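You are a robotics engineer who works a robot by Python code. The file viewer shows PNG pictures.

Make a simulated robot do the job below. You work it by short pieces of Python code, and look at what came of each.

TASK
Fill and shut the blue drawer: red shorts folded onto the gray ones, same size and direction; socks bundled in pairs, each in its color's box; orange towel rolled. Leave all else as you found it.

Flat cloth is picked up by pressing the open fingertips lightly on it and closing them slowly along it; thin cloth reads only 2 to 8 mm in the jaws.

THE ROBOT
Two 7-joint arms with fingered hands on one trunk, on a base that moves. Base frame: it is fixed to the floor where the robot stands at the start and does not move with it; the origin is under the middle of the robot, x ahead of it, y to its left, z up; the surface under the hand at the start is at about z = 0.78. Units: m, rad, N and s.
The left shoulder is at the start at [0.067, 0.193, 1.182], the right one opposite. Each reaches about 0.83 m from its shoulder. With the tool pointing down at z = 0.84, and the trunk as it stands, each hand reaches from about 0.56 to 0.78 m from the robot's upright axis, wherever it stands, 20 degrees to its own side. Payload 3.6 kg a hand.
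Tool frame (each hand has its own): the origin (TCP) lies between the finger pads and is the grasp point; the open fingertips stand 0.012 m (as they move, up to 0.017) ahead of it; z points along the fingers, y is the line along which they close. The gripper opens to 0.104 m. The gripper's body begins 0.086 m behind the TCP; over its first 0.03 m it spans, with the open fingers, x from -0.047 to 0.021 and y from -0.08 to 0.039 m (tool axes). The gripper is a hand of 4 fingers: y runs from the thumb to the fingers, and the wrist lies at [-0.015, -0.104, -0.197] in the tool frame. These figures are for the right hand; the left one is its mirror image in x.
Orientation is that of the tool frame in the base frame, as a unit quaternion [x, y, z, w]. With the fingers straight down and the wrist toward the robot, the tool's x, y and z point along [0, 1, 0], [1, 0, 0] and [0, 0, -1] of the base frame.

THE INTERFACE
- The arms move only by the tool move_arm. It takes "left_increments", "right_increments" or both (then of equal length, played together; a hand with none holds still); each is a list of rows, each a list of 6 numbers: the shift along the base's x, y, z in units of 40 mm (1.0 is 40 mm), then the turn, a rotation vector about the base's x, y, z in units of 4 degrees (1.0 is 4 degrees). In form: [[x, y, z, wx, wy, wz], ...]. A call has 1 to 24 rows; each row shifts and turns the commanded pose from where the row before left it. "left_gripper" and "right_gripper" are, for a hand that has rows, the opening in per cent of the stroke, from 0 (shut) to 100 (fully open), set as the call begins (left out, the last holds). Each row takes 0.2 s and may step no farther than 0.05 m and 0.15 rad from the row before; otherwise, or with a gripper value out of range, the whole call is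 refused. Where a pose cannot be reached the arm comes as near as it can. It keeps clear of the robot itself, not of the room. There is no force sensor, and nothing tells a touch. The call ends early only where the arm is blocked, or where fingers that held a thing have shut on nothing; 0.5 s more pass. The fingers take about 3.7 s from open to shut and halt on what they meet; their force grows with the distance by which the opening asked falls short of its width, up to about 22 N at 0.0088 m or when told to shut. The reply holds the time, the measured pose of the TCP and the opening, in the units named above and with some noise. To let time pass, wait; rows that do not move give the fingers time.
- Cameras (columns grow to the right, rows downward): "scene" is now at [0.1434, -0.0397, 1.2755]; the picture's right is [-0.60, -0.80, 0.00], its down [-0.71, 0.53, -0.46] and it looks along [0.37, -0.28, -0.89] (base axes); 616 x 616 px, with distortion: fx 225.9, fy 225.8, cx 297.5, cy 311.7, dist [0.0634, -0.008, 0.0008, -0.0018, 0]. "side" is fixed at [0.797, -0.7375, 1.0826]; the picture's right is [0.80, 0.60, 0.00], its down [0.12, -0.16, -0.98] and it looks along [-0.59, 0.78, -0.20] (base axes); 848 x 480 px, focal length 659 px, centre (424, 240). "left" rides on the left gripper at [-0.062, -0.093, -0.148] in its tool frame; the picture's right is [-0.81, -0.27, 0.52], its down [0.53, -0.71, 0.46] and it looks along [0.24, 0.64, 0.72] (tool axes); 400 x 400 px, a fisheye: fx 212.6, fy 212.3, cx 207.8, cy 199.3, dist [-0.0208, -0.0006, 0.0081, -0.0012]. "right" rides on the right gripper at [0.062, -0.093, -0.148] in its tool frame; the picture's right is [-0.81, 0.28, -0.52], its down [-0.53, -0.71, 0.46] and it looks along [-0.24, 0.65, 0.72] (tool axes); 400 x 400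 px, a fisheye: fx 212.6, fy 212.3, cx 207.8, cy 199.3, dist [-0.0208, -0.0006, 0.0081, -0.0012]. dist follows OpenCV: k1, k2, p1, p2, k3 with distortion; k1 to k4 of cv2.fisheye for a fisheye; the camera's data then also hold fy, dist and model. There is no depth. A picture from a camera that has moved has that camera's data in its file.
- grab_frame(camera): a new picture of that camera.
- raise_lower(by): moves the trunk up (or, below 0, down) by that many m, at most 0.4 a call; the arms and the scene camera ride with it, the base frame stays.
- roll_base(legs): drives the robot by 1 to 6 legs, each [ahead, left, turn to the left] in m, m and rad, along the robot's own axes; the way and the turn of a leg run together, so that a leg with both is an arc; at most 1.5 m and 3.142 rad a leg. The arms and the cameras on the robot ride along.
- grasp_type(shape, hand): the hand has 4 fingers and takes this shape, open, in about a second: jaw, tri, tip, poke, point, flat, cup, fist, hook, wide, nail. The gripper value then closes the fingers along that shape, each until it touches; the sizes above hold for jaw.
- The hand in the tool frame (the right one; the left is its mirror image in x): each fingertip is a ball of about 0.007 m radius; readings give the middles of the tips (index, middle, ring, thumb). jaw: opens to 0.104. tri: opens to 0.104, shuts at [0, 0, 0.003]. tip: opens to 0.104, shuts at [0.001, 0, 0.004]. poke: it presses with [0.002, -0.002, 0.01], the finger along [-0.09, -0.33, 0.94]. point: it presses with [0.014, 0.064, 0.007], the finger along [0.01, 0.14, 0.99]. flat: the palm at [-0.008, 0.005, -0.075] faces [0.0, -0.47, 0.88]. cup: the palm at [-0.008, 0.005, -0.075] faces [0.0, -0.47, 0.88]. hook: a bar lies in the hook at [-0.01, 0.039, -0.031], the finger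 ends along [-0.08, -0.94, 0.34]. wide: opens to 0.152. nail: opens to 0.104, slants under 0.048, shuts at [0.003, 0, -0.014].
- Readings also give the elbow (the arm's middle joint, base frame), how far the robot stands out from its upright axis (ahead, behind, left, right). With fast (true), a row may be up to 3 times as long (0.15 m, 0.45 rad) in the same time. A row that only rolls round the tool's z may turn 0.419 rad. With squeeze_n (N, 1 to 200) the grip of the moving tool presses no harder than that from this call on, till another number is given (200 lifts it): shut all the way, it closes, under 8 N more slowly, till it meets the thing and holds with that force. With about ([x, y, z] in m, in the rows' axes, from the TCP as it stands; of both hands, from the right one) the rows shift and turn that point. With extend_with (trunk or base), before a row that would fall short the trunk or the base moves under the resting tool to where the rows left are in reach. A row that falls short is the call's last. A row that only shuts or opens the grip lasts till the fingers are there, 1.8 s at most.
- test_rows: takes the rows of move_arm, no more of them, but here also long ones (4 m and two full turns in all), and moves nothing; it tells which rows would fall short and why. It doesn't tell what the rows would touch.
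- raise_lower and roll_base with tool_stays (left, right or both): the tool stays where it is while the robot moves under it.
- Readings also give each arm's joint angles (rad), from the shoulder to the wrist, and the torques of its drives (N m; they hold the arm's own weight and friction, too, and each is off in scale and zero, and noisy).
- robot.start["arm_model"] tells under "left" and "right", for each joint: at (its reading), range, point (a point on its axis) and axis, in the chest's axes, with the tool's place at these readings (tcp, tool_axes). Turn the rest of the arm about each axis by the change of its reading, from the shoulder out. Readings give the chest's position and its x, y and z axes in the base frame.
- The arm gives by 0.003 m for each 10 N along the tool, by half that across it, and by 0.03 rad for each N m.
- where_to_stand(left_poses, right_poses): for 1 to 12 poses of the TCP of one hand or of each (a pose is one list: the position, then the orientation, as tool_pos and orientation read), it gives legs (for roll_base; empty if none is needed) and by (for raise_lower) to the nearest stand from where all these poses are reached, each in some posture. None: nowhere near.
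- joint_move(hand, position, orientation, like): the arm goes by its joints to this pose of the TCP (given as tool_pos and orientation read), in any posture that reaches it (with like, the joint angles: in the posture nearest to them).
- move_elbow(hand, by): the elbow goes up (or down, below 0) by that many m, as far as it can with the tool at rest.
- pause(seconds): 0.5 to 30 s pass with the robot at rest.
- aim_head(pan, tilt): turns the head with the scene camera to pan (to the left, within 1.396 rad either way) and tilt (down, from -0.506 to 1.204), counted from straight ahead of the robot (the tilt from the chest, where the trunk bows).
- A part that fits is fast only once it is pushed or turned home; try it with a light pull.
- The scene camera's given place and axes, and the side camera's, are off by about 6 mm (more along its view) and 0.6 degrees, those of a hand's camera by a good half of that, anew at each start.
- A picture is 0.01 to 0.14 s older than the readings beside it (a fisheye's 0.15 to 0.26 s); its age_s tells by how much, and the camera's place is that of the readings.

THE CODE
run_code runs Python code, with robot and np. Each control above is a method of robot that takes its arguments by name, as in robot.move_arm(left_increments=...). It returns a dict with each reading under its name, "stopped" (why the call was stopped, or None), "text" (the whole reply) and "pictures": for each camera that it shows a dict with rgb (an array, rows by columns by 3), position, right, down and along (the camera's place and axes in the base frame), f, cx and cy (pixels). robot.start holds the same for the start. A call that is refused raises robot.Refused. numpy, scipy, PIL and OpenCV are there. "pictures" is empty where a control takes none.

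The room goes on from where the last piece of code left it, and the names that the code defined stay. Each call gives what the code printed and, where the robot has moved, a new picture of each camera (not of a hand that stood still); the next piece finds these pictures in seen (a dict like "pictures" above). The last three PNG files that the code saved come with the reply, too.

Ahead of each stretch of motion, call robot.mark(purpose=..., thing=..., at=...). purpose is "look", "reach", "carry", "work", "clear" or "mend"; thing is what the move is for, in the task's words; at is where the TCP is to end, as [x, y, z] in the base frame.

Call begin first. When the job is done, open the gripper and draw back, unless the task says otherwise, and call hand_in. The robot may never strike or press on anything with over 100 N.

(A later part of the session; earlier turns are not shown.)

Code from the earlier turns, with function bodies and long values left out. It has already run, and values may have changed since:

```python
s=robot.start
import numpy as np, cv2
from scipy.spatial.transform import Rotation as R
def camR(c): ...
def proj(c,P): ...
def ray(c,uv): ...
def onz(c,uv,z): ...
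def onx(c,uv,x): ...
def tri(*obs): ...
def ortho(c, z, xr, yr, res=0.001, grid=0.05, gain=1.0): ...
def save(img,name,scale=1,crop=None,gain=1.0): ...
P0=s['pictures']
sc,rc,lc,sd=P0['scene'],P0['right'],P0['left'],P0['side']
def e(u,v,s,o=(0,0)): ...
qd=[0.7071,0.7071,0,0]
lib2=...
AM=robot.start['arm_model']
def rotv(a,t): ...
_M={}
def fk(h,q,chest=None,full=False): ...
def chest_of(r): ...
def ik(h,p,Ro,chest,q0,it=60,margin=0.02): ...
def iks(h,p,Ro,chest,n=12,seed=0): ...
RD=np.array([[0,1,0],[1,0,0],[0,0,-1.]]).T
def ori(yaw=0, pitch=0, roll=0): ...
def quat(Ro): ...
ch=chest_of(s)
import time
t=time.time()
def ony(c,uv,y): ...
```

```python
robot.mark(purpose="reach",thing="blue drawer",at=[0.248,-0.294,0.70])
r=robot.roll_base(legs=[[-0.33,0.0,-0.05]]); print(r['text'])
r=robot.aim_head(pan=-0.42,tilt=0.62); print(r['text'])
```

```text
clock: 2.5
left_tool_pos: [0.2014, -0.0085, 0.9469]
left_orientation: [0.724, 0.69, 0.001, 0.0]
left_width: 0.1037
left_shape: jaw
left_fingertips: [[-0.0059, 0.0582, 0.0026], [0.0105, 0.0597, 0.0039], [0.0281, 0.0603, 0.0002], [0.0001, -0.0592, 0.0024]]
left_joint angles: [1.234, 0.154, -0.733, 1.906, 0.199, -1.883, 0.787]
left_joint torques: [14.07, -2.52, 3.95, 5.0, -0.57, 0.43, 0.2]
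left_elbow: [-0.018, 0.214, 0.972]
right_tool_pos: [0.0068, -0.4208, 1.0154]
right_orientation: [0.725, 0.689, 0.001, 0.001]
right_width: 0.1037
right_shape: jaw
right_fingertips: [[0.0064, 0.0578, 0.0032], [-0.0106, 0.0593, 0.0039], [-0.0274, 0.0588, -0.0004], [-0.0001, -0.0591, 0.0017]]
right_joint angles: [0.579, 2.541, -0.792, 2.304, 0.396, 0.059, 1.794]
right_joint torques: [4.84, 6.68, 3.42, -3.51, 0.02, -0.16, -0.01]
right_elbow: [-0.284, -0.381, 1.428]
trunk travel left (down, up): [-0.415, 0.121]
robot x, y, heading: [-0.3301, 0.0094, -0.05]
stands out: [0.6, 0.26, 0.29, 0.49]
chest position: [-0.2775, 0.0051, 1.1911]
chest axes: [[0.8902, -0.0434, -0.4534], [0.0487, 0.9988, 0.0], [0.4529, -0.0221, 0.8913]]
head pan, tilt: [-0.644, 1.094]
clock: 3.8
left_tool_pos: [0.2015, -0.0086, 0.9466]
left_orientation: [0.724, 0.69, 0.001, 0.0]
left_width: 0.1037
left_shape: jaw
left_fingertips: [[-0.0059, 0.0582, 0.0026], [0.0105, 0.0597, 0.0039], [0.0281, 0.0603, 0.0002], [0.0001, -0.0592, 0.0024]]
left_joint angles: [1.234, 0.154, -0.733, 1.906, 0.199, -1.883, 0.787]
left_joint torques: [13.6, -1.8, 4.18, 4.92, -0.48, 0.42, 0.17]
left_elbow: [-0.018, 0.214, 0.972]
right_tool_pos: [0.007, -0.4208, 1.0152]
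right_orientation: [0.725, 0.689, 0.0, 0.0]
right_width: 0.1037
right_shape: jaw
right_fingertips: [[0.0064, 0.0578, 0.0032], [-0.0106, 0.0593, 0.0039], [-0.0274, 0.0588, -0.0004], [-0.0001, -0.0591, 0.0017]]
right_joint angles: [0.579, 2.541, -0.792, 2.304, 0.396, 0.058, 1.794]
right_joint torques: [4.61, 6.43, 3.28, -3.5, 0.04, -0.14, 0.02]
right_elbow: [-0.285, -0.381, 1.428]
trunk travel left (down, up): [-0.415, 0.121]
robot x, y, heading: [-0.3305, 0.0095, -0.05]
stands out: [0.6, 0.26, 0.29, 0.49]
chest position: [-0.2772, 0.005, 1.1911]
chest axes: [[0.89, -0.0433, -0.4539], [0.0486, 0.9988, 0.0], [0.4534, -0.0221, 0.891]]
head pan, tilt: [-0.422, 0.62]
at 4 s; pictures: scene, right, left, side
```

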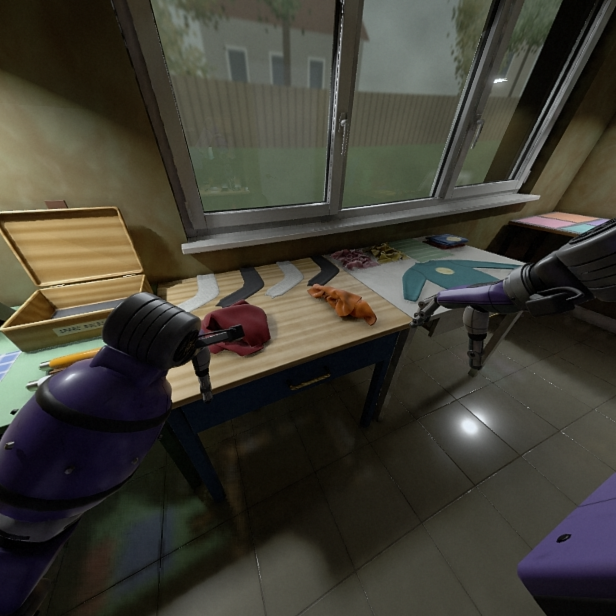

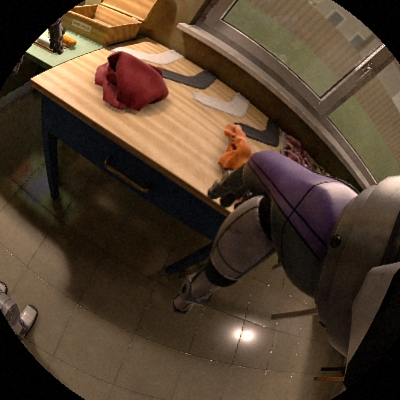

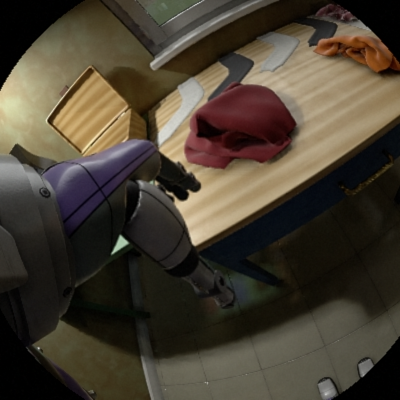

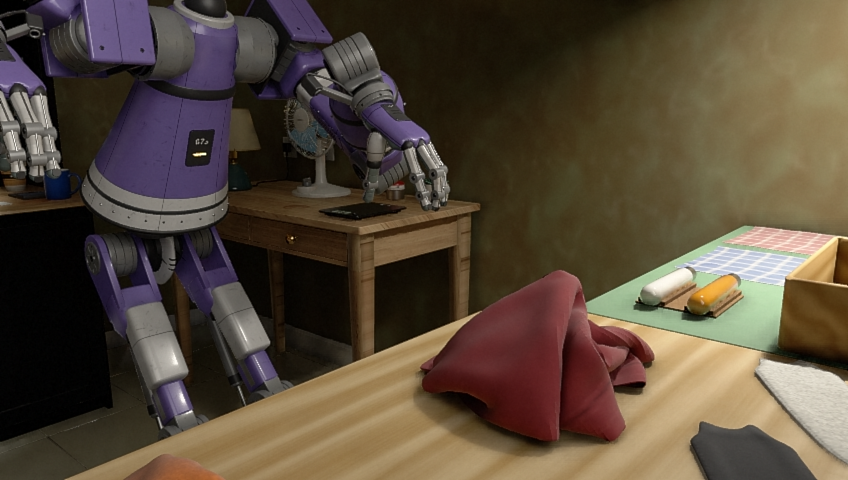

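```python
P1=dict(seen); 
save(P1['scene'],'a.png',4,(140,240,440,520),gain=1.9)
save(P1['right'],'b.png',5,(20,70,230,280),gain=1.9)
ch=chest_of(r)
hd=-2.9
for x in (0.19,0.248,0.1,0.0,-0.1,-0.15):
    p=np.array([x,-0.294+(0.248-x)*0.05,0.70])
    sol=iks('right',p,ori(hd,48),ch,14)
    print(x,len(sol))
    for q in sol[:5]: print('   ',q.round(2),fk('right',q,ch,True)[2][3].round(2))
```

```text
0.19 7
    [ 0.65 -0.37  0.99  1.36  1.42 -0.87 -2.01] [-0.2  -0.1   0.89]
    [ 0.4  -0.09  0.45  1.36 -1.2   0.48  1.06] [-0.26 -0.17  0.87]
    [ 0.54 -0.28  0.77  1.36 -1.55  0.72  1.14] [-0.23 -0.12  0.88]
    [ 0.33  0.27 -0.04  1.36  0.22  0.26  0.06] [-0.29 -0.27  0.88]
    [ 0.42 -0.12  0.5   1.36  1.87 -0.52 -2.06] [-0.26 -0.16  0.87]
0.248 7
    [ 1.13 -0.38  1.64  1.16  0.99 -1.12 -2.24] [-0.08 -0.11  0.94]
    [ 0.59 -0.07  0.47  1.16 -1.21  0.47  1.  ] [-0.21 -0.18  0.88]
    [ 0.66 -0.17  0.68  1.16 -1.46  0.61  1.06] [-0.19 -0.16  0.88]
    [ 0.53  0.26 -0.08  1.16  0.17  0.27  0.11] [-0.23 -0.27  0.88]
    [ 0.6  -0.09  0.51  1.16  1.87 -0.5  -2.12] [-0.2  -0.18  0.88]
0.1 7
    [ 0.33 -0.37  0.82  1.57  1.64 -0.84 -1.98] [-0.29 -0.1   0.88]
    [ 0.15 -0.14  0.47  1.57 -1.12  0.54  1.04] [-0.34 -0.15  0.88]
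    [ 0.26 -0.3   0.7   1.57 -1.4   0.74  1.14] [-0.31 -0.11  0.88]
    [0.05 0.27 0.01 1.57 0.25 0.33 0.02] [-0.37 -0.27  0.9 ]
    [ 0.18 -0.19  0.54  1.57  1.92 -0.61 -2.06] [-0.33 -0.14  0.88]
0.0 7
    [ 0.04 -0.37  0.76  1.69  1.89 -0.88 -2.07] [-0.37 -0.09  0.9 ]
    [-0.08 -0.22  0.55  1.69 -1.    0.7   0.95] [-0.41 -0.13  0.91]
    [ 1.15 -0.38  2.36  1.69 -2.29  1.98  0.86] [-0.09 -0.1   0.94]
    [-0.23  0.24  0.07  1.69  0.17  0.48  0.09] [-0.44 -0.26  0.93]
    [-0.03 -0.29  0.64  1.69  2.02 -0.78 -2.12] [-0.39 -0.11  0.9 ]
-0.1 4
    [-0.25 -0.31  0.66  1.7  -0.91  0.94  0.88] [-0.45 -0.1   0.94]
    [-0.45  0.16  0.15  1.7   0.02  0.69  0.2 ] [-0.5  -0.23  0.97]
    [-0.2  -0.36  0.75  1.7   2.14 -1.   -2.21] [-0.43 -0.09  0.94]
    [-0.24 -0.33  0.69  1.7  -0.94  0.96  0.9 ] [-0.44 -0.1   0.94]
-0.15 5
    [-0.32 -0.34  0.73  1.66 -0.86  1.07  0.84] [-0.46 -0.09  0.96]
    [-0.56  0.23  0.08  1.66  0.19  0.84  0.07] [-0.52 -0.25  1.  ]
    [-0.29 -0.37  0.78  1.66  2.22 -1.11 -2.27] [-0.45 -0.08  0.95]
    [ 0.72  0.91 -2.23  1.66 -1.39 -1.97  2.5 ] [-0.25 -0.42  0.97]
    [-0.34 -0.32  0.7   1.66 -0.83  1.05  0.82] [-0.47 -0.1   0.96]
at 4 s; pictures: a.png, b.png
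```

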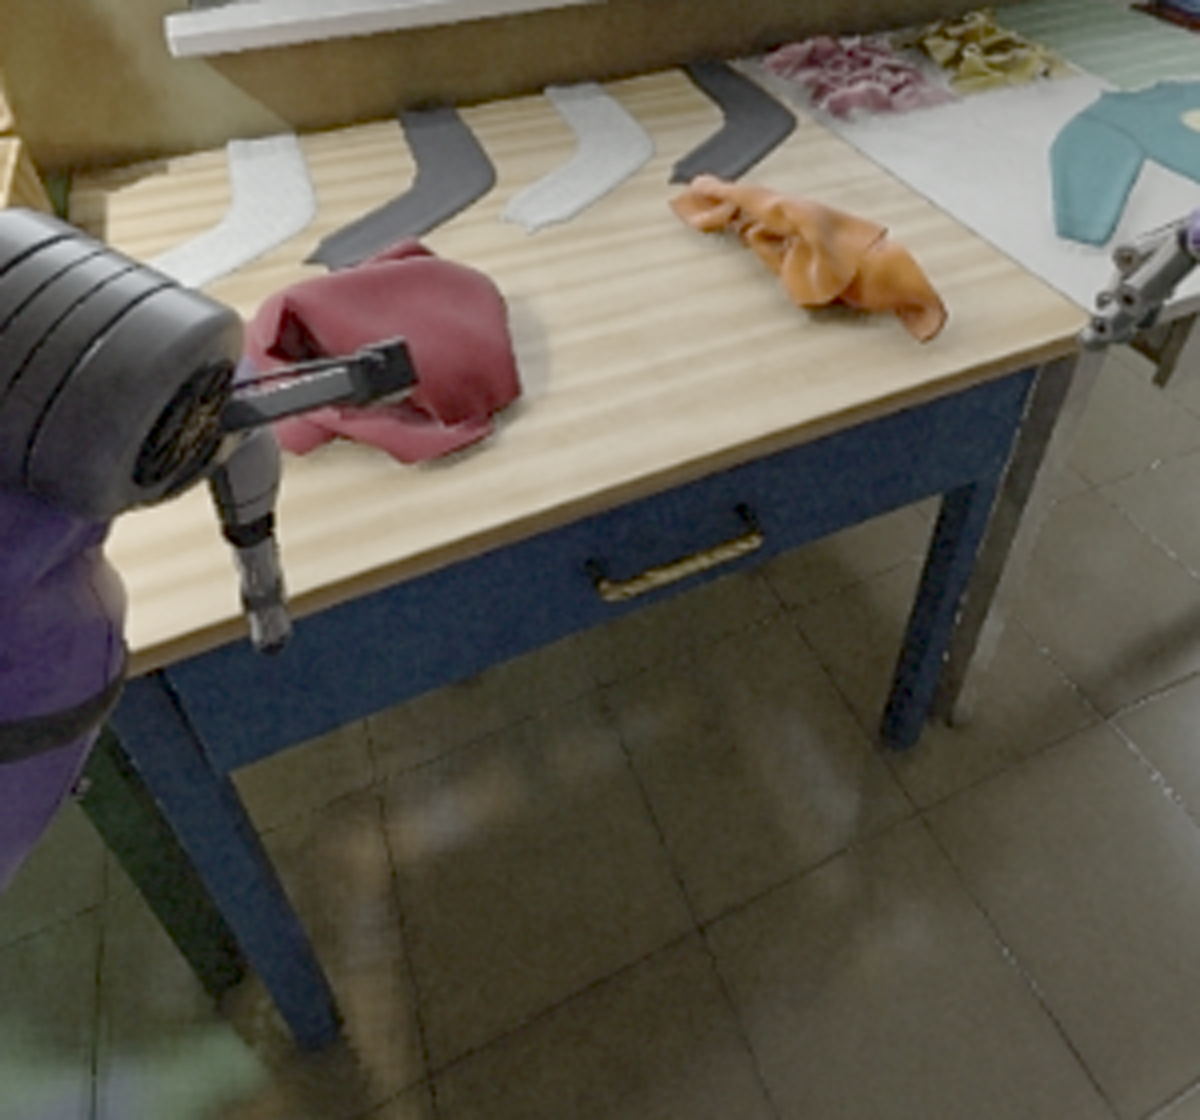

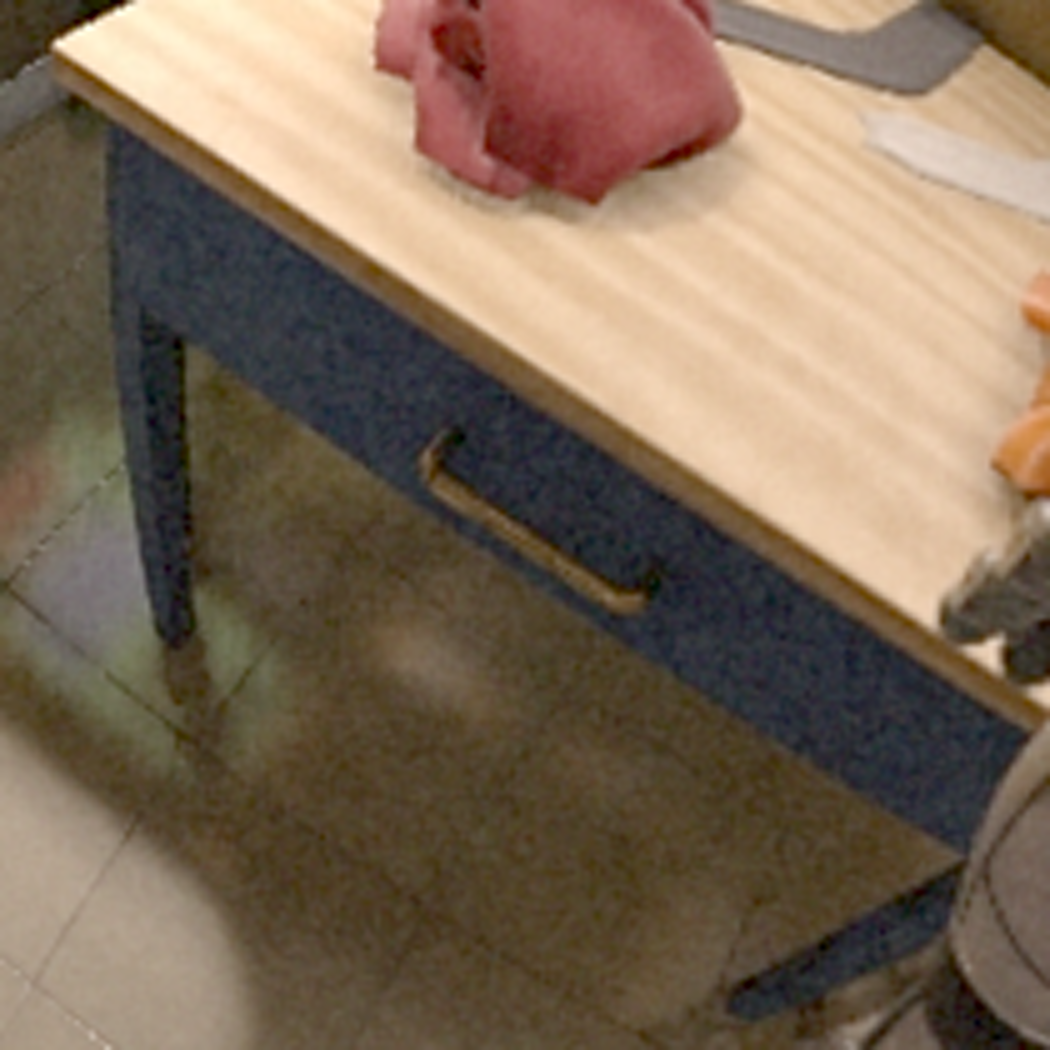

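```python
s1,r1=P1['scene'],P1['right']
hL=tri((sc,e(350,445,6,(270,270))),(rc,e(228,285,6,(0,230))),(s1,e(605,592,4,(140,240))),(r1,e(430,475,5,(20,70))))
hR=tri((sc,e(588,295,6,(270,270))),(rc,e(535,512,6,(0,230))),(s1,e(758,538,4,(140,240))),(r1,e(633,608,5,(20,70))))
print(hL,hR)
print('posts',tri((sc,e(303,393,6,(270,270))),(s1,e(592,566,4,(140,240))),(r1,e(458,437,5,(20,70)))),tri((sc,e(546,240,6,(270,270))),(s1,e(742,510,4,(140,240))),(r1,e(655,575,5,(20,70)))))
print('corner L',tri((sc,e(333,845,2)),(r1,e(53,44,5,(20,70)))),'corner R',tri((sc,e(938,461,2)),(s1,e(1090,320,4,(140,240)))))
print('drawer low L',tri((s1,e(228,773,4,(140,240))),(r1,e(143,312,5,(20,70)))))
lib3=r'''
from scipy.spatial.transform import Slerp
from scipy.interpolate import PchipInterpolator
S={'r':None,'cmd':{}}
def upd(r,hands=('left','right')):
    S['r']=r
    for h in hands: S['cmd'][h]=(np.array(r[h+'_tool_pos'],float),R.from_quat(r[h+'_orientation']).as_matrix())
    return r
def meas(h): r=S['r']; return np.array(r[h+'_tool_pos'],float),R.from_quat(r[h+'_orientation']).as_matrix()
def brief(r=None):
    r=r or S['r']
    print('t=%.1f stopped=%s base=%s chest=%s'%(r['clock'],r['stopped'],r['robot x, y, heading'],r['chest position']))
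    for h in ('left','right'):
        print('  ',h,r[h+'_tool_pos'],r[h+'_orientation'],'w',r[h+'_width'],'q',r[h+'_joint angles'],'tq',r[h+'_joint torques'])
def dense(start,wps,smooth=True,N=400):
    P=[start[0]]; Rs=[start[1]]
    for w in wps:
        if isinstance(w,tuple): p,Ro=w
        else: p,Ro=w,None
        P.append(np.array(P[-1] if p is None else p,float)); Rs.append(Rs[-1] if Ro is None else Ro)
    P=np.array(P); Rr=R.from_matrix(np.array(Rs))
    d=[max(np.linalg.norm(P[i+1]-P[i]),(Rr[i+1]*Rr[i].inv()).magnitude()*0.3,1e-5) for i in range(len(P)-1)]
    return P,Rr,np.r_[0,np.cumsum(d)]
def sample(P,Rr,t,ts,smooth):
    ts=np.clip(ts,0,t[-1])
    if smooth and len(P)>2: pp=PchipInterpolator(t,P)(ts)
    else: pp=np.stack([np.interp(ts,t,P[:,k]) for k in range(3)],1)
    return pp,Slerp(t,Rr)(ts)
def plan(left=None,right=None,step=0.035,smooth=True,n=None,ease=True,sync=True):
    D={}
    for h,w in (('left',left),('right',right)):
        if w is not None: D[h]=dense(S['cmd'][h],w)
    if sync and len(D)==2 and len(D['left'][2])==len(D['right'][2]):
        t=np.r_[0,np.cumsum(np.maximum(np.diff(D['left'][2]),np.diff(D['right'][2])))]
        D={h:(v[0],v[1],t) for h,v in D.items()}
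    L=max(v[2][-1] for v in D.values())
    nn=n or max(1,int(np.ceil(L/step)))
    while True:
        u=np.linspace(0,1,nn+1)
        if ease and nn>=4:
            w=np.ones(nn); w[0]=0.6; w[-1]=0.5
            u=np.r_[0,np.cumsum(w)]/w.sum()
        rows={}; ok=True; poses={}
        for h,(P,Rr,t) in D.items():
            pp,rr=sample(P,Rr,t,u*t[-1],smooth)
            dp=np.diff(pp,axis=0); dr=(rr[1:]*rr[:-1].inv()).as_rotvec()
            if np.linalg.norm(dp,axis=1).max()>0.0495 or np.linalg.norm(dr,axis=1).max()>0.148: ok=False
            rows[h]=np.hstack([dp/0.04,np.degrees(dr)/4]); poses[h]=(pp,rr)
        if ok: return rows,poses
        nn+=1
def check(rows):
    n=len(next(iter(rows.values()))); k=int(np.ceil(n/24)); kw={}
    for h,rw in rows.items():
        out=[]
        for i in range(0,n,k):
            b=rw[i:i+k]; rot=R.identity()
            for x in b: rot=R.from_rotvec(np.radians(x[3:]*4))*rot
            out.append(list(b[:,:3].sum(0))+list(np.degrees(rot.as_rotvec())/4))
        kw[h+'_increments']=[[float(a) for a in o] for o in out]
    return robot.test_rows(**kw)
def go(left=None,right=None,lg=None,rg=None,step=0.035,smooth=True,n=None,ease=True,test=False,hold=0,quiet=False,**kw):
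    rows,poses=plan(left,right,step,smooth,n,ease)
    if test:
        t=check(rows); print('rows',len(next(iter(rows.values()))),t['text']); return t
    if hold: rows={h:np.vstack([v,np.zeros((hold,6))]) for h,v in rows.items()}
    N=len(next(iter(rows.values()))); k=int(np.ceil(N/24)); sz=int(np.ceil(N/k))
    for i in range(0,N,sz):
        a=dict(kw)
        for h,v in rows.items(): a[h+'_increments']=v[i:i+sz].round(5).tolist()
        if i==0:
            if lg is not None: a['left_gripper']=float(lg)
            if rg is not None: a['right_gripper']=float(rg)
        r=robot.move_arm(**a); S['r']=r
        if r['stopped']:
            print('STOPPED',r['stopped']); upd(r,list(rows)); break
    else:
        for h,(pp,rr) in poses.items():
            S['cmd'][h]=(pp[-1],rr[-1].as_matrix())
            er=np.linalg.norm(meas(h)[0]-pp[-1])
            if er>0.004: print('  off',h,(meas(h)[0]-pp[-1]).round(4))
    extra=[l for l in r['text'].split('\n') if l.split(':')[0] not in r]
    if extra: print(extra)
    if not quiet: brief(r)
    return r
def grip(lg=None,rg=None,n=1,quiet=False,**kw):
    a=dict(kw)
    if lg is not None: a['left_increments']=[[0]*6]*n; a['left_gripper']=float(lg)
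    if rg is not None: a['right_increments']=[[0]*6]*n; a['right_gripper']=float(rg)
    r=robot.move_arm(**a); S['r']=r
    if not quiet: brief(r)
    return r
def pct(w): return float(np.clip(100*w/0.104,0,100))
def cam(name):
    r=robot.grab_frame(camera=name); return r['pictures'][name]
'''
open('lib3.py','w').write(lib3); exec(lib3)
upd(r)
go(right=[(np.array([0.17,-0.29,0.785]),ori(-2.9,48))],test=True)
go(right=[(np.array([0.17,-0.29,0.785]),ori(-2.9,48)),np.array([0.248,-0.294,0.7]),np.array([-0.12,-0.275,0.7])],test=True,smooth=False)
```

```text
(array([ 0.2532, -0.2263,  0.6923]), [0.0036, 0.0034, 0.0053, 0.0062]) (array([ 0.2424, -0.3606,  0.6977]), [0.0035, 0.0011, 0.0023, 0.0052])
posts (array([ 0.2858, -0.2256,  0.6902]), [0.0035, 0.0025, 0.0059]) (array([ 0.2739, -0.365 ,  0.6957]), [0.0057, 0.0035, 0.0091])
corner L (array([0.3095, 0.1563, 0.7696]), [0.0023, 0.0023]) corner R (array([ 0.258 , -0.7305,  0.794 ]), [0.0011, 0.0011])
drawer low L (array([0.3241, 0.0743, 0.5699]), [0.0048, 0.0048])
rows 9 every row is in reach
right fingertips at the last pose, as now bent (base frame): [[0.211, -0.286, 0.826], [0.212, -0.303, 0.826], [0.208, -0.32, 0.829], [0.132, -0.288, 0.74]]
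rows 23 every row is in reach
right fingertips at the last pose, as now bent (base frame): [[-0.078, -0.271, 0.741], [-0.077, -0.288, 0.741], [-0.081, -0.305, 0.744], [-0.157, -0.273, 0.655]]
at 4 s; pictures: scene, side
```

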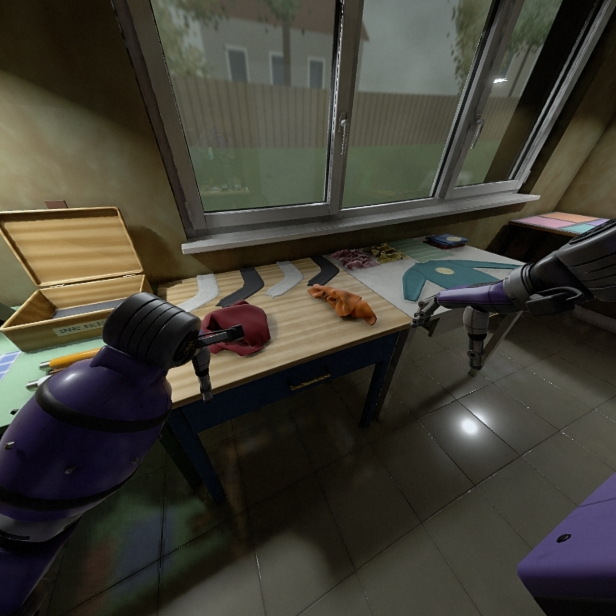

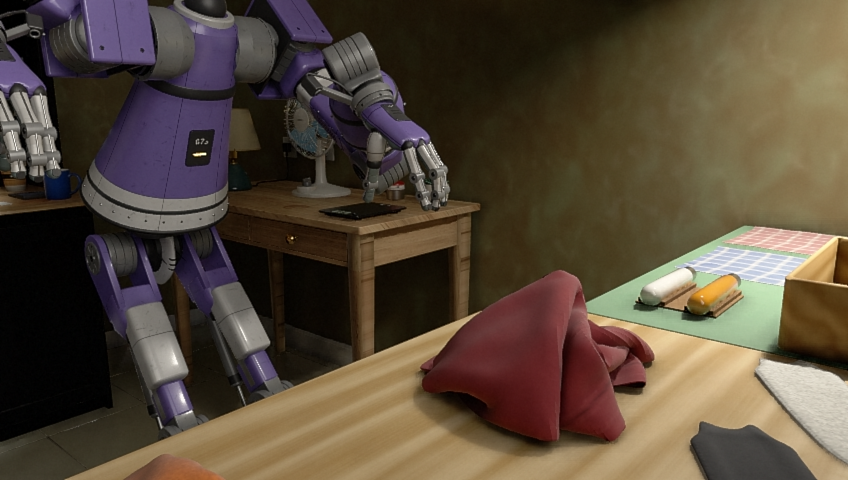

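```python
ch=chest_of(S['r'])
Rh=ori(-3,55); H=np.array([0.248,-0.293,0.695])
pre=H-0.16*Rh[:,2]+np.array([0,0,0.02])
qn,er=ik('right',pre,Rh,ch,[0.2,0.35,-0.1,1.6,0.2,0.3,0.05]); print(pre,qn.round(2),er)
q0=np.array(S['r']['right_joint angles'])
for u in np.linspace(0,1,9):
    p,Ro,pts,_=fk('right',q0+u*(qn-q0),ch,True); print(p.round(3),pts[3].round(2))
```

```text
[ 0.11711529 -0.28614062  0.80677223] [-0.01  0.26  0.1   1.9   0.26  0.17  0.02] 0.00014629333100529073
[ 0.007 -0.421  1.015] [-0.28 -0.38  1.43]
[ 0.039 -0.366  0.967] [-0.26 -0.44  1.37]
[ 0.067 -0.31   0.936] [-0.25 -0.48  1.29]
[ 0.093 -0.263  0.919] [-0.26 -0.5   1.2 ]
[ 0.117 -0.232  0.911] [-0.27 -0.49  1.12]
[ 0.137 -0.222  0.904] [-0.29 -0.46  1.04]
[ 0.148 -0.233  0.889] [-0.32 -0.41  0.97]
[ 0.144 -0.258  0.857] [-0.35 -0.35  0.93]
[ 0.117 -0.286  0.807] [-0.39 -0.27  0.9 ]
at 4 s; pictures: none, as the robot has not moved
```

```python
robot.mark(purpose="reach",thing="blue drawer handle",at=H.tolist())
r=robot.joint_move(hand='right',position=pre.tolist(),orientation=quat(Rh),like=qn.tolist()); upd(r,['right']); brief(r)
r=go(right=[(H-0.05*Rh[:,2],Rh)],left=[(np.array([0.04,0.13,0.95]),ori(-30,0))],rg=pct(0.036),step=0.025)
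save(cam('right'),'a.png',2.5,gain=1.8)
```

```text
t=8.3 stopped=None base=[-0.3305, 0.0095, -0.05] chest=[-0.2772, 0.0049, 1.191]
   left [0.2015, -0.0086, 0.9467] [0.724, 0.69, 0.001, 0.0] w 0.1037 q [1.234, 0.154, -0.733, 1.906, 0.199, -1.885, 0.787] tq [13.79, -2.07, 4.08, 5.02, -0.5, 0.43, 0.15]
   right [0.116, -0.2863, 0.8067] [0.643, 0.612, 0.317, 0.334] w 0.1037 q [-0.01, 0.257, 0.105, 1.901, 0.197, 0.169, 0.079] tq [1.67, 2.99, 2.1, 6.4, 0.07, 1.03, 0.05]
  off left [ 0.0354 -0.0297 -0.0006]
  off right [-0.0161  0.0003  0.0155]
t=10.1 stopped=None base=[-0.3304, 0.0094, -0.05] chest=[-0.2772, 0.0049, 1.1916]
   left [0.0754, 0.1003, 0.9494] [0.84, 0.542, 0.001, -0.001] w 0.1037 q [0.981, 0.682, -0.545, 2.512, 0.682, -1.782, 0.674] tq [9.56, 2.86, 4.06, 3.32, -0.38, 0.42, 0.25]
   right [0.191, -0.2906, 0.7392] [0.645, 0.609, 0.318, 0.336] w 0.0352 q [0.297, 0.248, 0.0, 1.436, 0.175, 0.34, 0.077] tq [5.38, 2.24, 2.19, 6.3, 0.07, 1.03, 0.02]
at 10 s; pictures: scene, right, left, side, a.png
```

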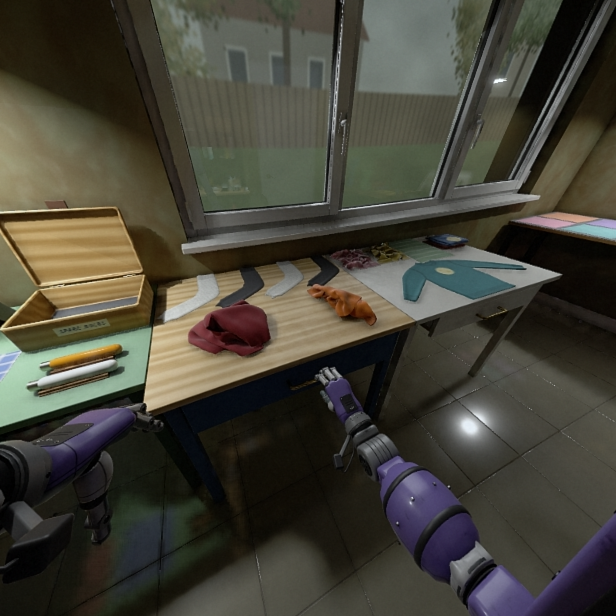

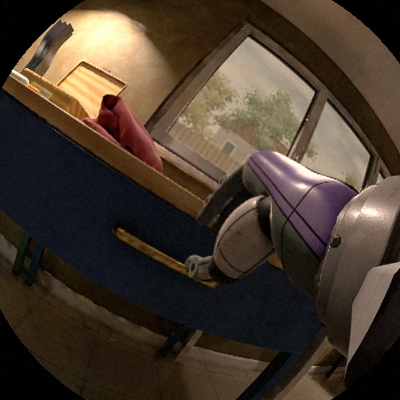

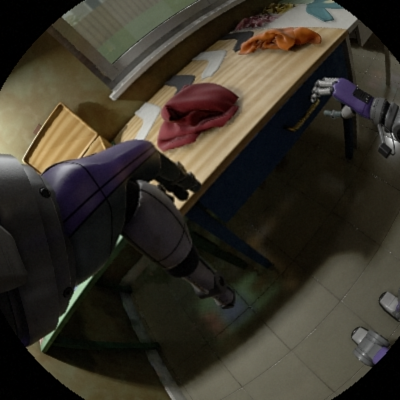

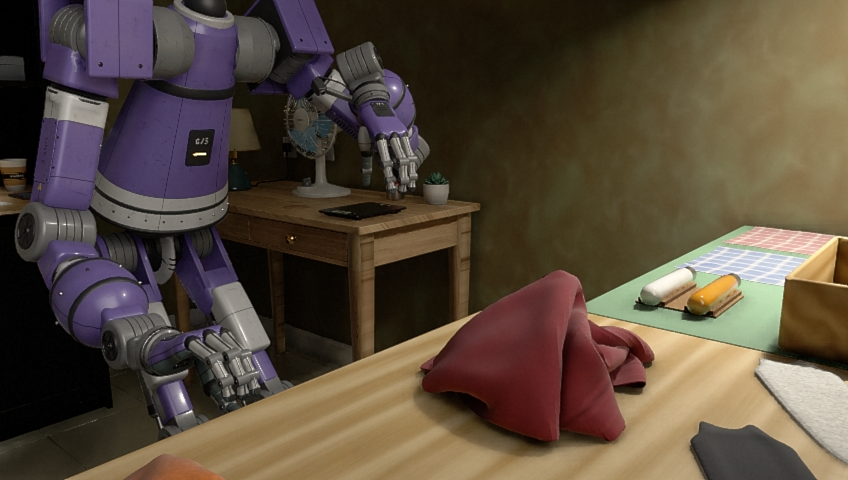

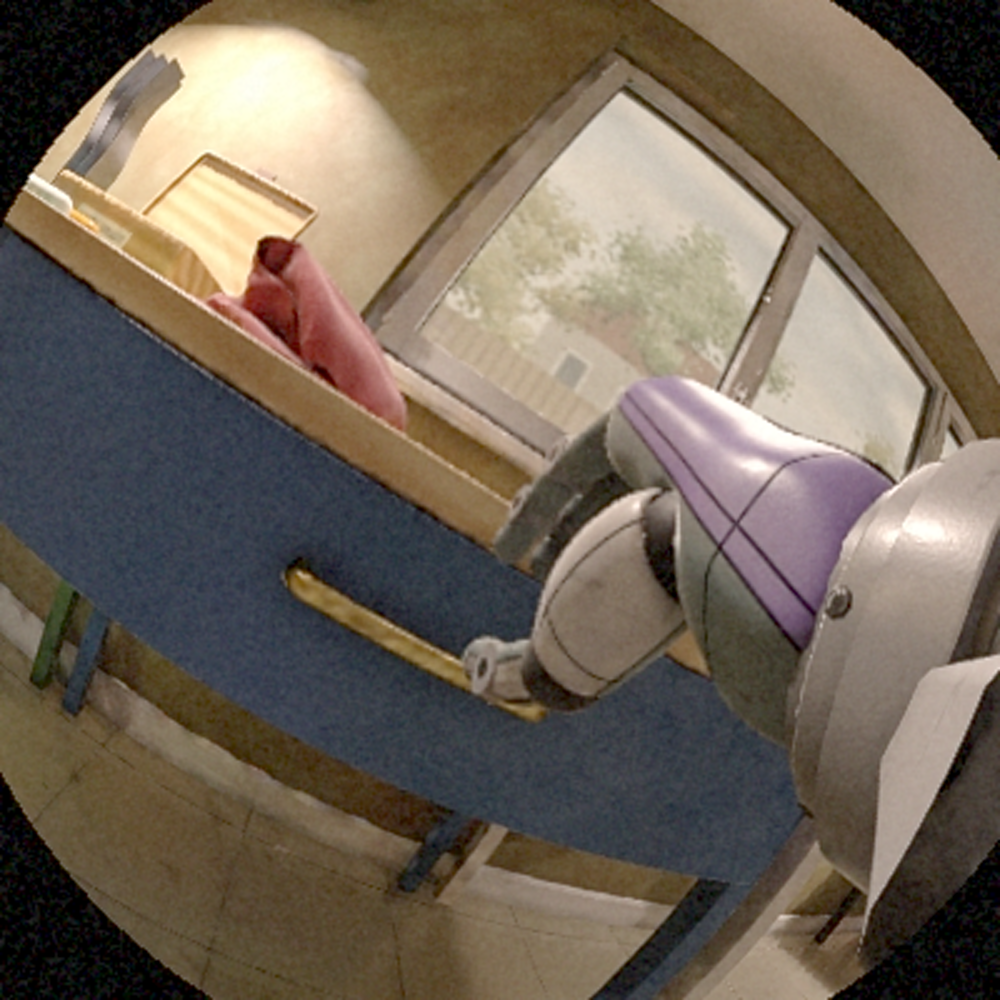

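```python
print(S['r']['text']); print([k for k in S['r']])
r2=seen['right']; l2=seen['left']
print(tri((sc,e(350,445,6,(270,270))),(rc,e(228,285,6,(0,230))),(r2,e(297,582,2.5))))
print(tri((sc,e(588,295,6,(270,270))),(rc,e(535,512,6,(0,230))),(r2,e(540,712,2.5))))
print(onx(r2,e(310,592,2.5),0.251),onx(r2,e(440,668,2.5),0.247),onx(r2,e(530,710,2.5),0.244))
print('edge top',onx(r2,e(250,340,2.5),0.29),onx(r2,e(450,465,2.5),0.282),'bottom',onx(r2,e(210,372,2.5),0.29),'drawer low',onx(r2,e(300,735,2.5),0.285))
```

```text
clock: 10.1
left_tool_pos: [0.0754, 0.1003, 0.9494]
left_orientation: [0.84, 0.542, 0.001, -0.001]
left_width: 0.1037
left_shape: jaw
left_fingertips: [[-0.0059, 0.0582, 0.0026], [0.0105, 0.0597, 0.0039], [0.0281, 0.0603, 0.0002], [0.0001, -0.0592, 0.0024]]
left_joint angles: [0.981, 0.682, -0.545, 2.512, 0.682, -1.782, 0.674]
left_joint torques: [9.56, 2.86, 4.06, 3.32, -0.38, 0.42, 0.25]
left_elbow: [-0.097, 0.3739, 0.975]
left hand out of reach, approached as far as the arm can: row 7 (row 7: joint 4 at its end (1 is at the shoulder); short by 0.007 m and 0.017 rad)
right_tool_pos: [0.191, -0.2906, 0.7392]
right_orientation: [0.645, 0.609, 0.318, 0.336]
right_width: 0.0352
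right_shape: jaw
right_fingertips: [[0.0062, 0.023, 0.0039], [-0.0119, 0.0257, 0.0039], [-0.027, 0.0255, -0.0002], [-0.0003, -0.0238, 0.0016]]
right_joint angles: [0.297, 0.248, 0.0, 1.436, 0.175, 0.34, 0.077]
right_joint torques: [5.38, 2.24, 2.19, 6.3, 0.07, 1.03, 0.02]
right_elbow: [-0.296, -0.263, 0.879]
left joints allow a turn about the tool's z of: [4.189, 0.0]
right joints allow a turn about the tool's z of: [0.524, -2.269]
trunk travel left (down, up): [-0.415, 0.121]
robot x, y, heading: [-0.3304, 0.0094, -0.05]
stands out: [0.56, 0.26, 0.45, 0.35]
chest position: [-0.2772, 0.0049, 1.1916]
chest axes: [[0.8903, -0.0434, -0.4533], [0.0487, 0.9988, 0.0001], [0.4528, -0.0222, 0.8913]]
head pan, tilt: [-0.422, 0.62]
['stopped', 'text', 'clock', 'left_tool_pos', 'left_orientation', 'left_width', 'left_shape', 'left_fingertips', 'left_joint angles', 'left_joint torques', 'left_elbow', 'left hand out of reach, approached as far as the arm can', 'right_tool_pos', 'right_orientation', 'right_width', 'right_shape', 'right_fingertips', 'right_joint angles', 'right_joint torques', 'right_elbow', "left joints allow a turn about the tool's z of", "right joints allow a turn about the tool's z of", 'trunk travel left (down, up)', 'robot x, y, heading', 'stands out', 'chest position', 'chest axes', 'head pan, tilt', 'pictures']
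(array([ 0.2536, -0.2266,  0.6912]), [0.0034, 0.0033, 0.0025])
(array([ 0.2445, -0.3601,  0.6941]), [0.0047, 0.0024, 0.0045])
[ 0.251      -0.23132073  0.69028547] [ 0.247      -0.29956558  0.68962702] [ 0.244      -0.34995522  0.69095346]
edge top [ 0.29       -0.13684578  0.77151274] [ 0.282      -0.25989148  0.77416211] bottom [ 0.29       -0.12805421  0.74667367] drawer low [ 0.285      -0.26558275  0.60566283]
at 10 s; pictures: none, as the robot has not moved
```

```python
lib3=lib3.replace("""        if r['stopped']:
            print('STOPPED',r['stopped']); upd(r,list(rows)); break""","""        short=[k_+': '+str(r[k_]) for k_ in r if 'out of reach' in k_]
        if r['stopped'] or short:
            print('STOPPED',r['stopped'],short); upd(r,list(rows)); r['stopped']=r['stopped'] or 'short'; break""").replace("S={'r':None,'cmd':{}}","S=globals().get('S') or {'r':None,'cmd':{}}")
open('lib3.py','w').write(lib3); exec(lib3)
upd(S['r'])
H=np.array([0.2485,-0.292,0.690]); U=np.array([np.cos(np.radians(-3)),np.sin(np.radians(-3)),0]); V=np.array([-U[1],U[0],0])
r=go(right=[(H-0.03*Rh[:,2],Rh),(H+0.003*Rh[:,2],Rh)],step=0.018)
r=grip(rg=0)
save(cam('right'),'a.png',2.5,gain=1.8)
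if 0.006<r['right_width']<0.02:
    robot.mark(purpose="work",thing="blue drawer",at=(H-0.2*U).tolist())
    r=go(right=[S['cmd']['right'][0]-0.2*U],step=0.02)
```

```text
t=11.6 stopped=None base=[-0.3305, 0.0095, -0.05] chest=[-0.2775, 0.0051, 1.1916]
   left [0.0755, 0.1002, 0.9495] [0.84, 0.543, 0.001, -0.002] w 0.1037 q [0.984, 0.679, -0.546, 2.51, 0.682, -1.785, 0.674] tq [9.05, 3.5, 4.53, 3.42, -0.45, 0.48, 0.19]
   right [0.2508, -0.2913, 0.6883] [0.642, 0.611, 0.32, 0.336] w 0.0365 q [0.604, 0.229, -0.101, 0.911, 0.147, 0.572, 0.115] tq [9.82, 2.19, 1.38, 5.16, 0.02, 1.11, 0.0]
t=13.9 stopped=None base=[-0.3304, 0.0094, -0.05] chest=[-0.2767, 0.0047, 1.1915]
   left [0.0761, 0.1, 0.9492] [0.84, 0.543, 0.001, -0.002] w 0.1037 q [0.984, 0.679, -0.546, 2.51, 0.684, -1.787, 0.674] tq [9.45, 2.99, 4.35, 3.46, -0.5, 0.46, 0.17]
   right [0.2511, -0.292, 0.6854] [0.643, 0.612, 0.317, 0.333] w 0.0003 q [0.607, 0.23, -0.103, 0.901, 0.145, 0.572, 0.117] tq [11.57, 2.76, 1.43, 6.84, 0.08, 2.31, 0.16]
at 14 s; pictures: scene, right, side, a.png
```

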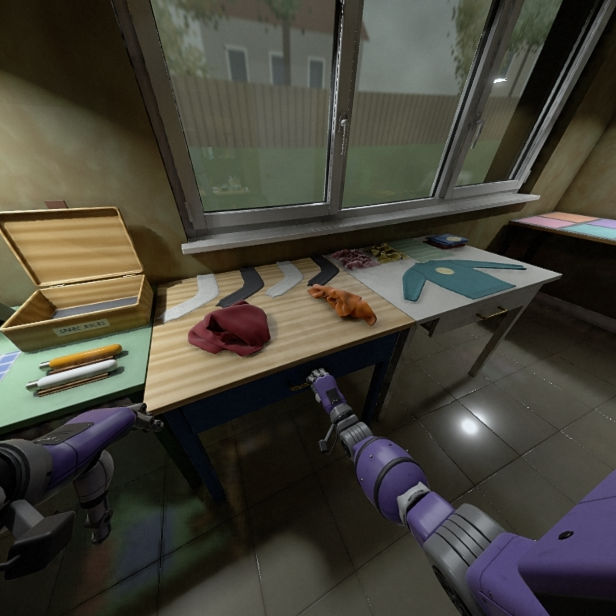

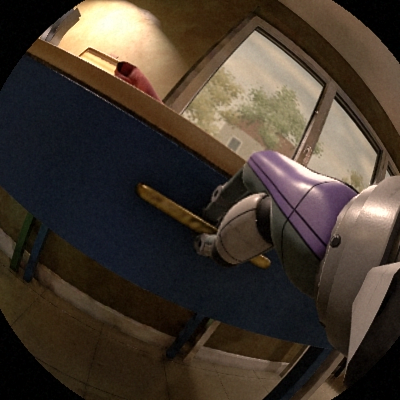

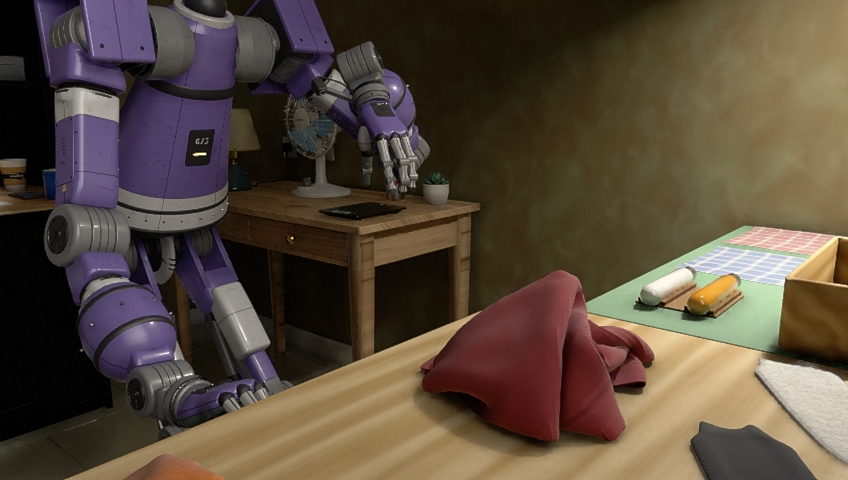

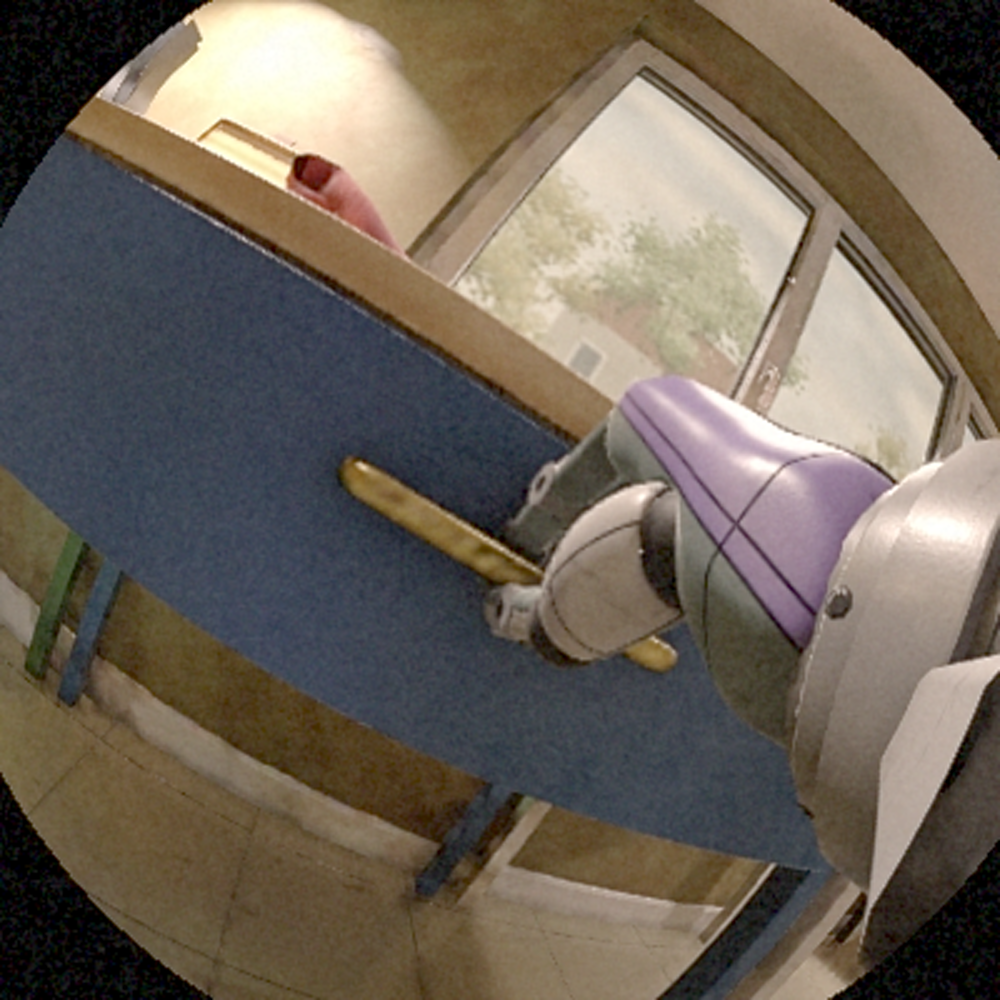

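```python
print(S['r']['text'])
r3=seen['right']
X=tri((sc,e(350,445,6,(270,270))),(rc,e(228,285,6,(0,230))),(r2,e(297,582,2.5)),(r3,e(352,474,2.5)));print(X)
Y=tri((sc,e(588,295,6,(270,270))),(rc,e(535,512,6,(0,230))),(r2,e(540,712,2.5)),(r3,e(662,657,2.5)));print(Y)
p,Ro=meas('right'); print(Ro.T@((X[0]+Y[0])/2-p))
```

```text
clock: 13.9
left_tool_pos: [0.0761, 0.1, 0.9492]
left_orientation: [0.84, 0.543, 0.001, -0.002]
left_width: 0.1037
left_shape: jaw
left_fingertips: [[-0.0059, 0.0582, 0.0026], [0.0105, 0.0597, 0.0039], [0.0281, 0.0603, 0.0002], [0.0001, -0.0592, 0.0024]]
left_joint angles: [0.984, 0.679, -0.546, 2.51, 0.684, -1.787, 0.674]
left_joint torques: [9.45, 2.99, 4.35, 3.46, -0.5, 0.46, 0.17]
left_elbow: [-0.096, 0.374, 0.975]
right_tool_pos: [0.2511, -0.292, 0.6854]
right_orientation: [0.643, 0.612, 0.317, 0.333]
right_width: 0.0003
right_shape: jaw
right_fingertips: [[0.0068, 0.0072, 0.0026], [-0.0096, 0.003, 0.0019], [-0.0274, 0.0078, -0.0011], [0.0011, -0.0025, 0.001]]
right_joint angles: [0.607, 0.23, -0.103, 0.901, 0.145, 0.572, 0.117]
right_joint torques: [11.57, 2.76, 1.43, 6.84, 0.08, 2.31, 0.16]
right_elbow: [-0.202, -0.2599, 0.885]
right joints allow a turn about the tool's z of: [1.047, -4.887]
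trunk travel left (down, up): [-0.415, 0.121]
robot x, y, heading: [-0.3304, 0.0094, -0.05]
stands out: [0.61, 0.26, 0.45, 0.35]
chest position: [-0.2767, 0.0047, 1.1915]
chest axes: [[0.8901, -0.0433, -0.4538], [0.0487, 0.9988, 0.0002], [0.4532, -0.0223, 0.8911]]
head pan, tilt: [-0.422, 0.62]
(array([ 0.2535, -0.2253,  0.6913]), [0.0041, 0.004, 0.0013, 0.0038])
(array([ 0.2452, -0.3594,  0.6937]), [0.0054, 0.0031, 0.0035, 0.0031])
[-0.00043541  0.0048005  -0.00551005]
at 14 s; pictures: none, as the robot has not moved
```

```python
robot.mark(purpose="work",thing="blue drawer",at=(H-0.15*U).tolist())
r=go(right=[S['cmd']['right'][0]-0.15*U+np.array([0,0,0.001])],step=0.018)
print(r['right_fingertips'])
```

```text
off right [ 0.0001  0.002  -0.0041]
t=16.1 stopped=None base=[-0.3305, 0.0095, -0.05] chest=[-0.2766, 0.005, 1.1913]
   left [0.076, 0.1004, 0.9489] [0.84, 0.543, 0.001, -0.002] w 0.1037 q [0.984, 0.681, -0.545, 2.51, 0.684, -1.787, 0.674] tq [9.58, 3.41, 4.17, 3.25, -0.49, 0.48, 0.18]
   right [0.1013, -0.2823, 0.6852] [0.642, 0.613, 0.318, 0.332] w 0.0003 q [0.115, 0.257, -0.033, 1.375, 0.227, 0.585, 0.037] tq [4.56, 3.3, 4.4, 8.11, 0.3, 3.18, 0.08]
[[0.0049, 0.0061, 0.003], [-0.0098, 0.002, 0.0019], [-0.0276, 0.0072, -0.0007], [0.0011, -0.0025, 0.001]]
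at 16 s; pictures: scene, right, side
```

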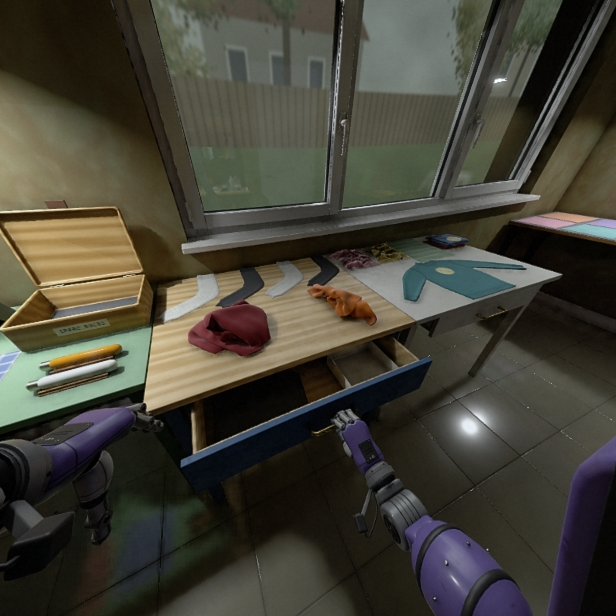

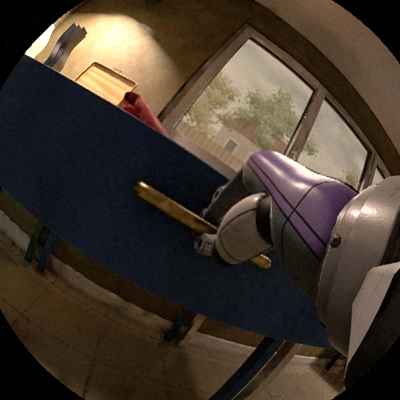

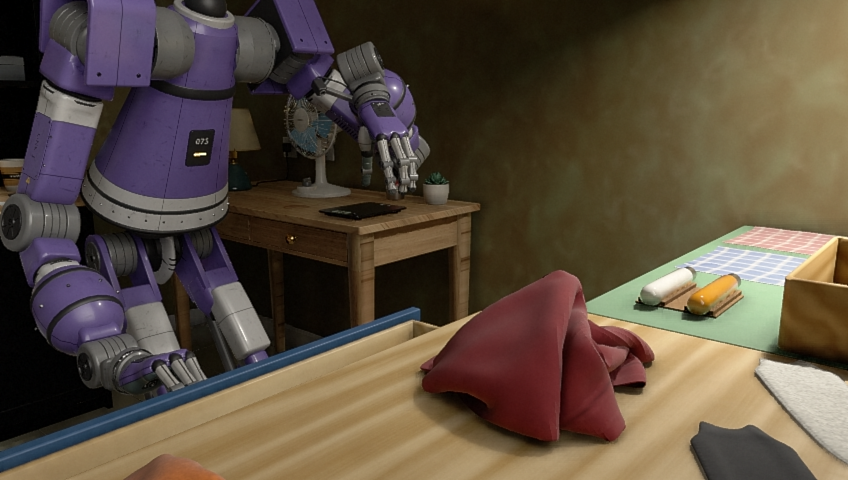

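```python
U=np.array([np.cos(np.radians(-3.4)),np.sin(np.radians(-3.4)),0]); V=np.array([-U[1],U[0],0])
robot.mark(purpose="work",thing="blue drawer",at=(H-0.32*U).tolist())
r=go(right=[S['cmd']['right'][0]-0.17*U+np.array([0,0.001,-0.003])],step=0.018)
print(r['right_fingertips'])
r=robot.aim_head(pan=-0.5,tilt=0.95); S['r']=r
c=cam('scene'); save(c,'a.png',2,gain=1.8)
```

```text
t=18.5 stopped=None base=[-0.3305, 0.0094, -0.05] chest=[-0.2768, 0.0049, 1.1913]
   left [0.0759, 0.1004, 0.9489] [0.84, 0.543, 0.001, -0.002] w 0.1037 q [0.983, 0.681, -0.545, 2.51, 0.684, -1.785, 0.674] tq [9.71, 3.23, 4.26, 3.52, -0.46, 0.5, 0.18]
   right [-0.0676, -0.271, 0.6849] [0.642, 0.613, 0.319, 0.334] w 0.0003 q [-0.298, 0.239, 0.009, 1.504, 0.215, 0.866, 0.035] tq [-4.64, 2.3, 3.11, 5.36, 0.37, 2.46, 0.07]
[[0.0049, 0.0061, 0.003], [-0.0098, 0.002, 0.0019], [-0.0276, 0.0072, -0.0007], [0.0011, -0.0025, 0.001]]
at 20 s; pictures: scene, right, side, a.png
```

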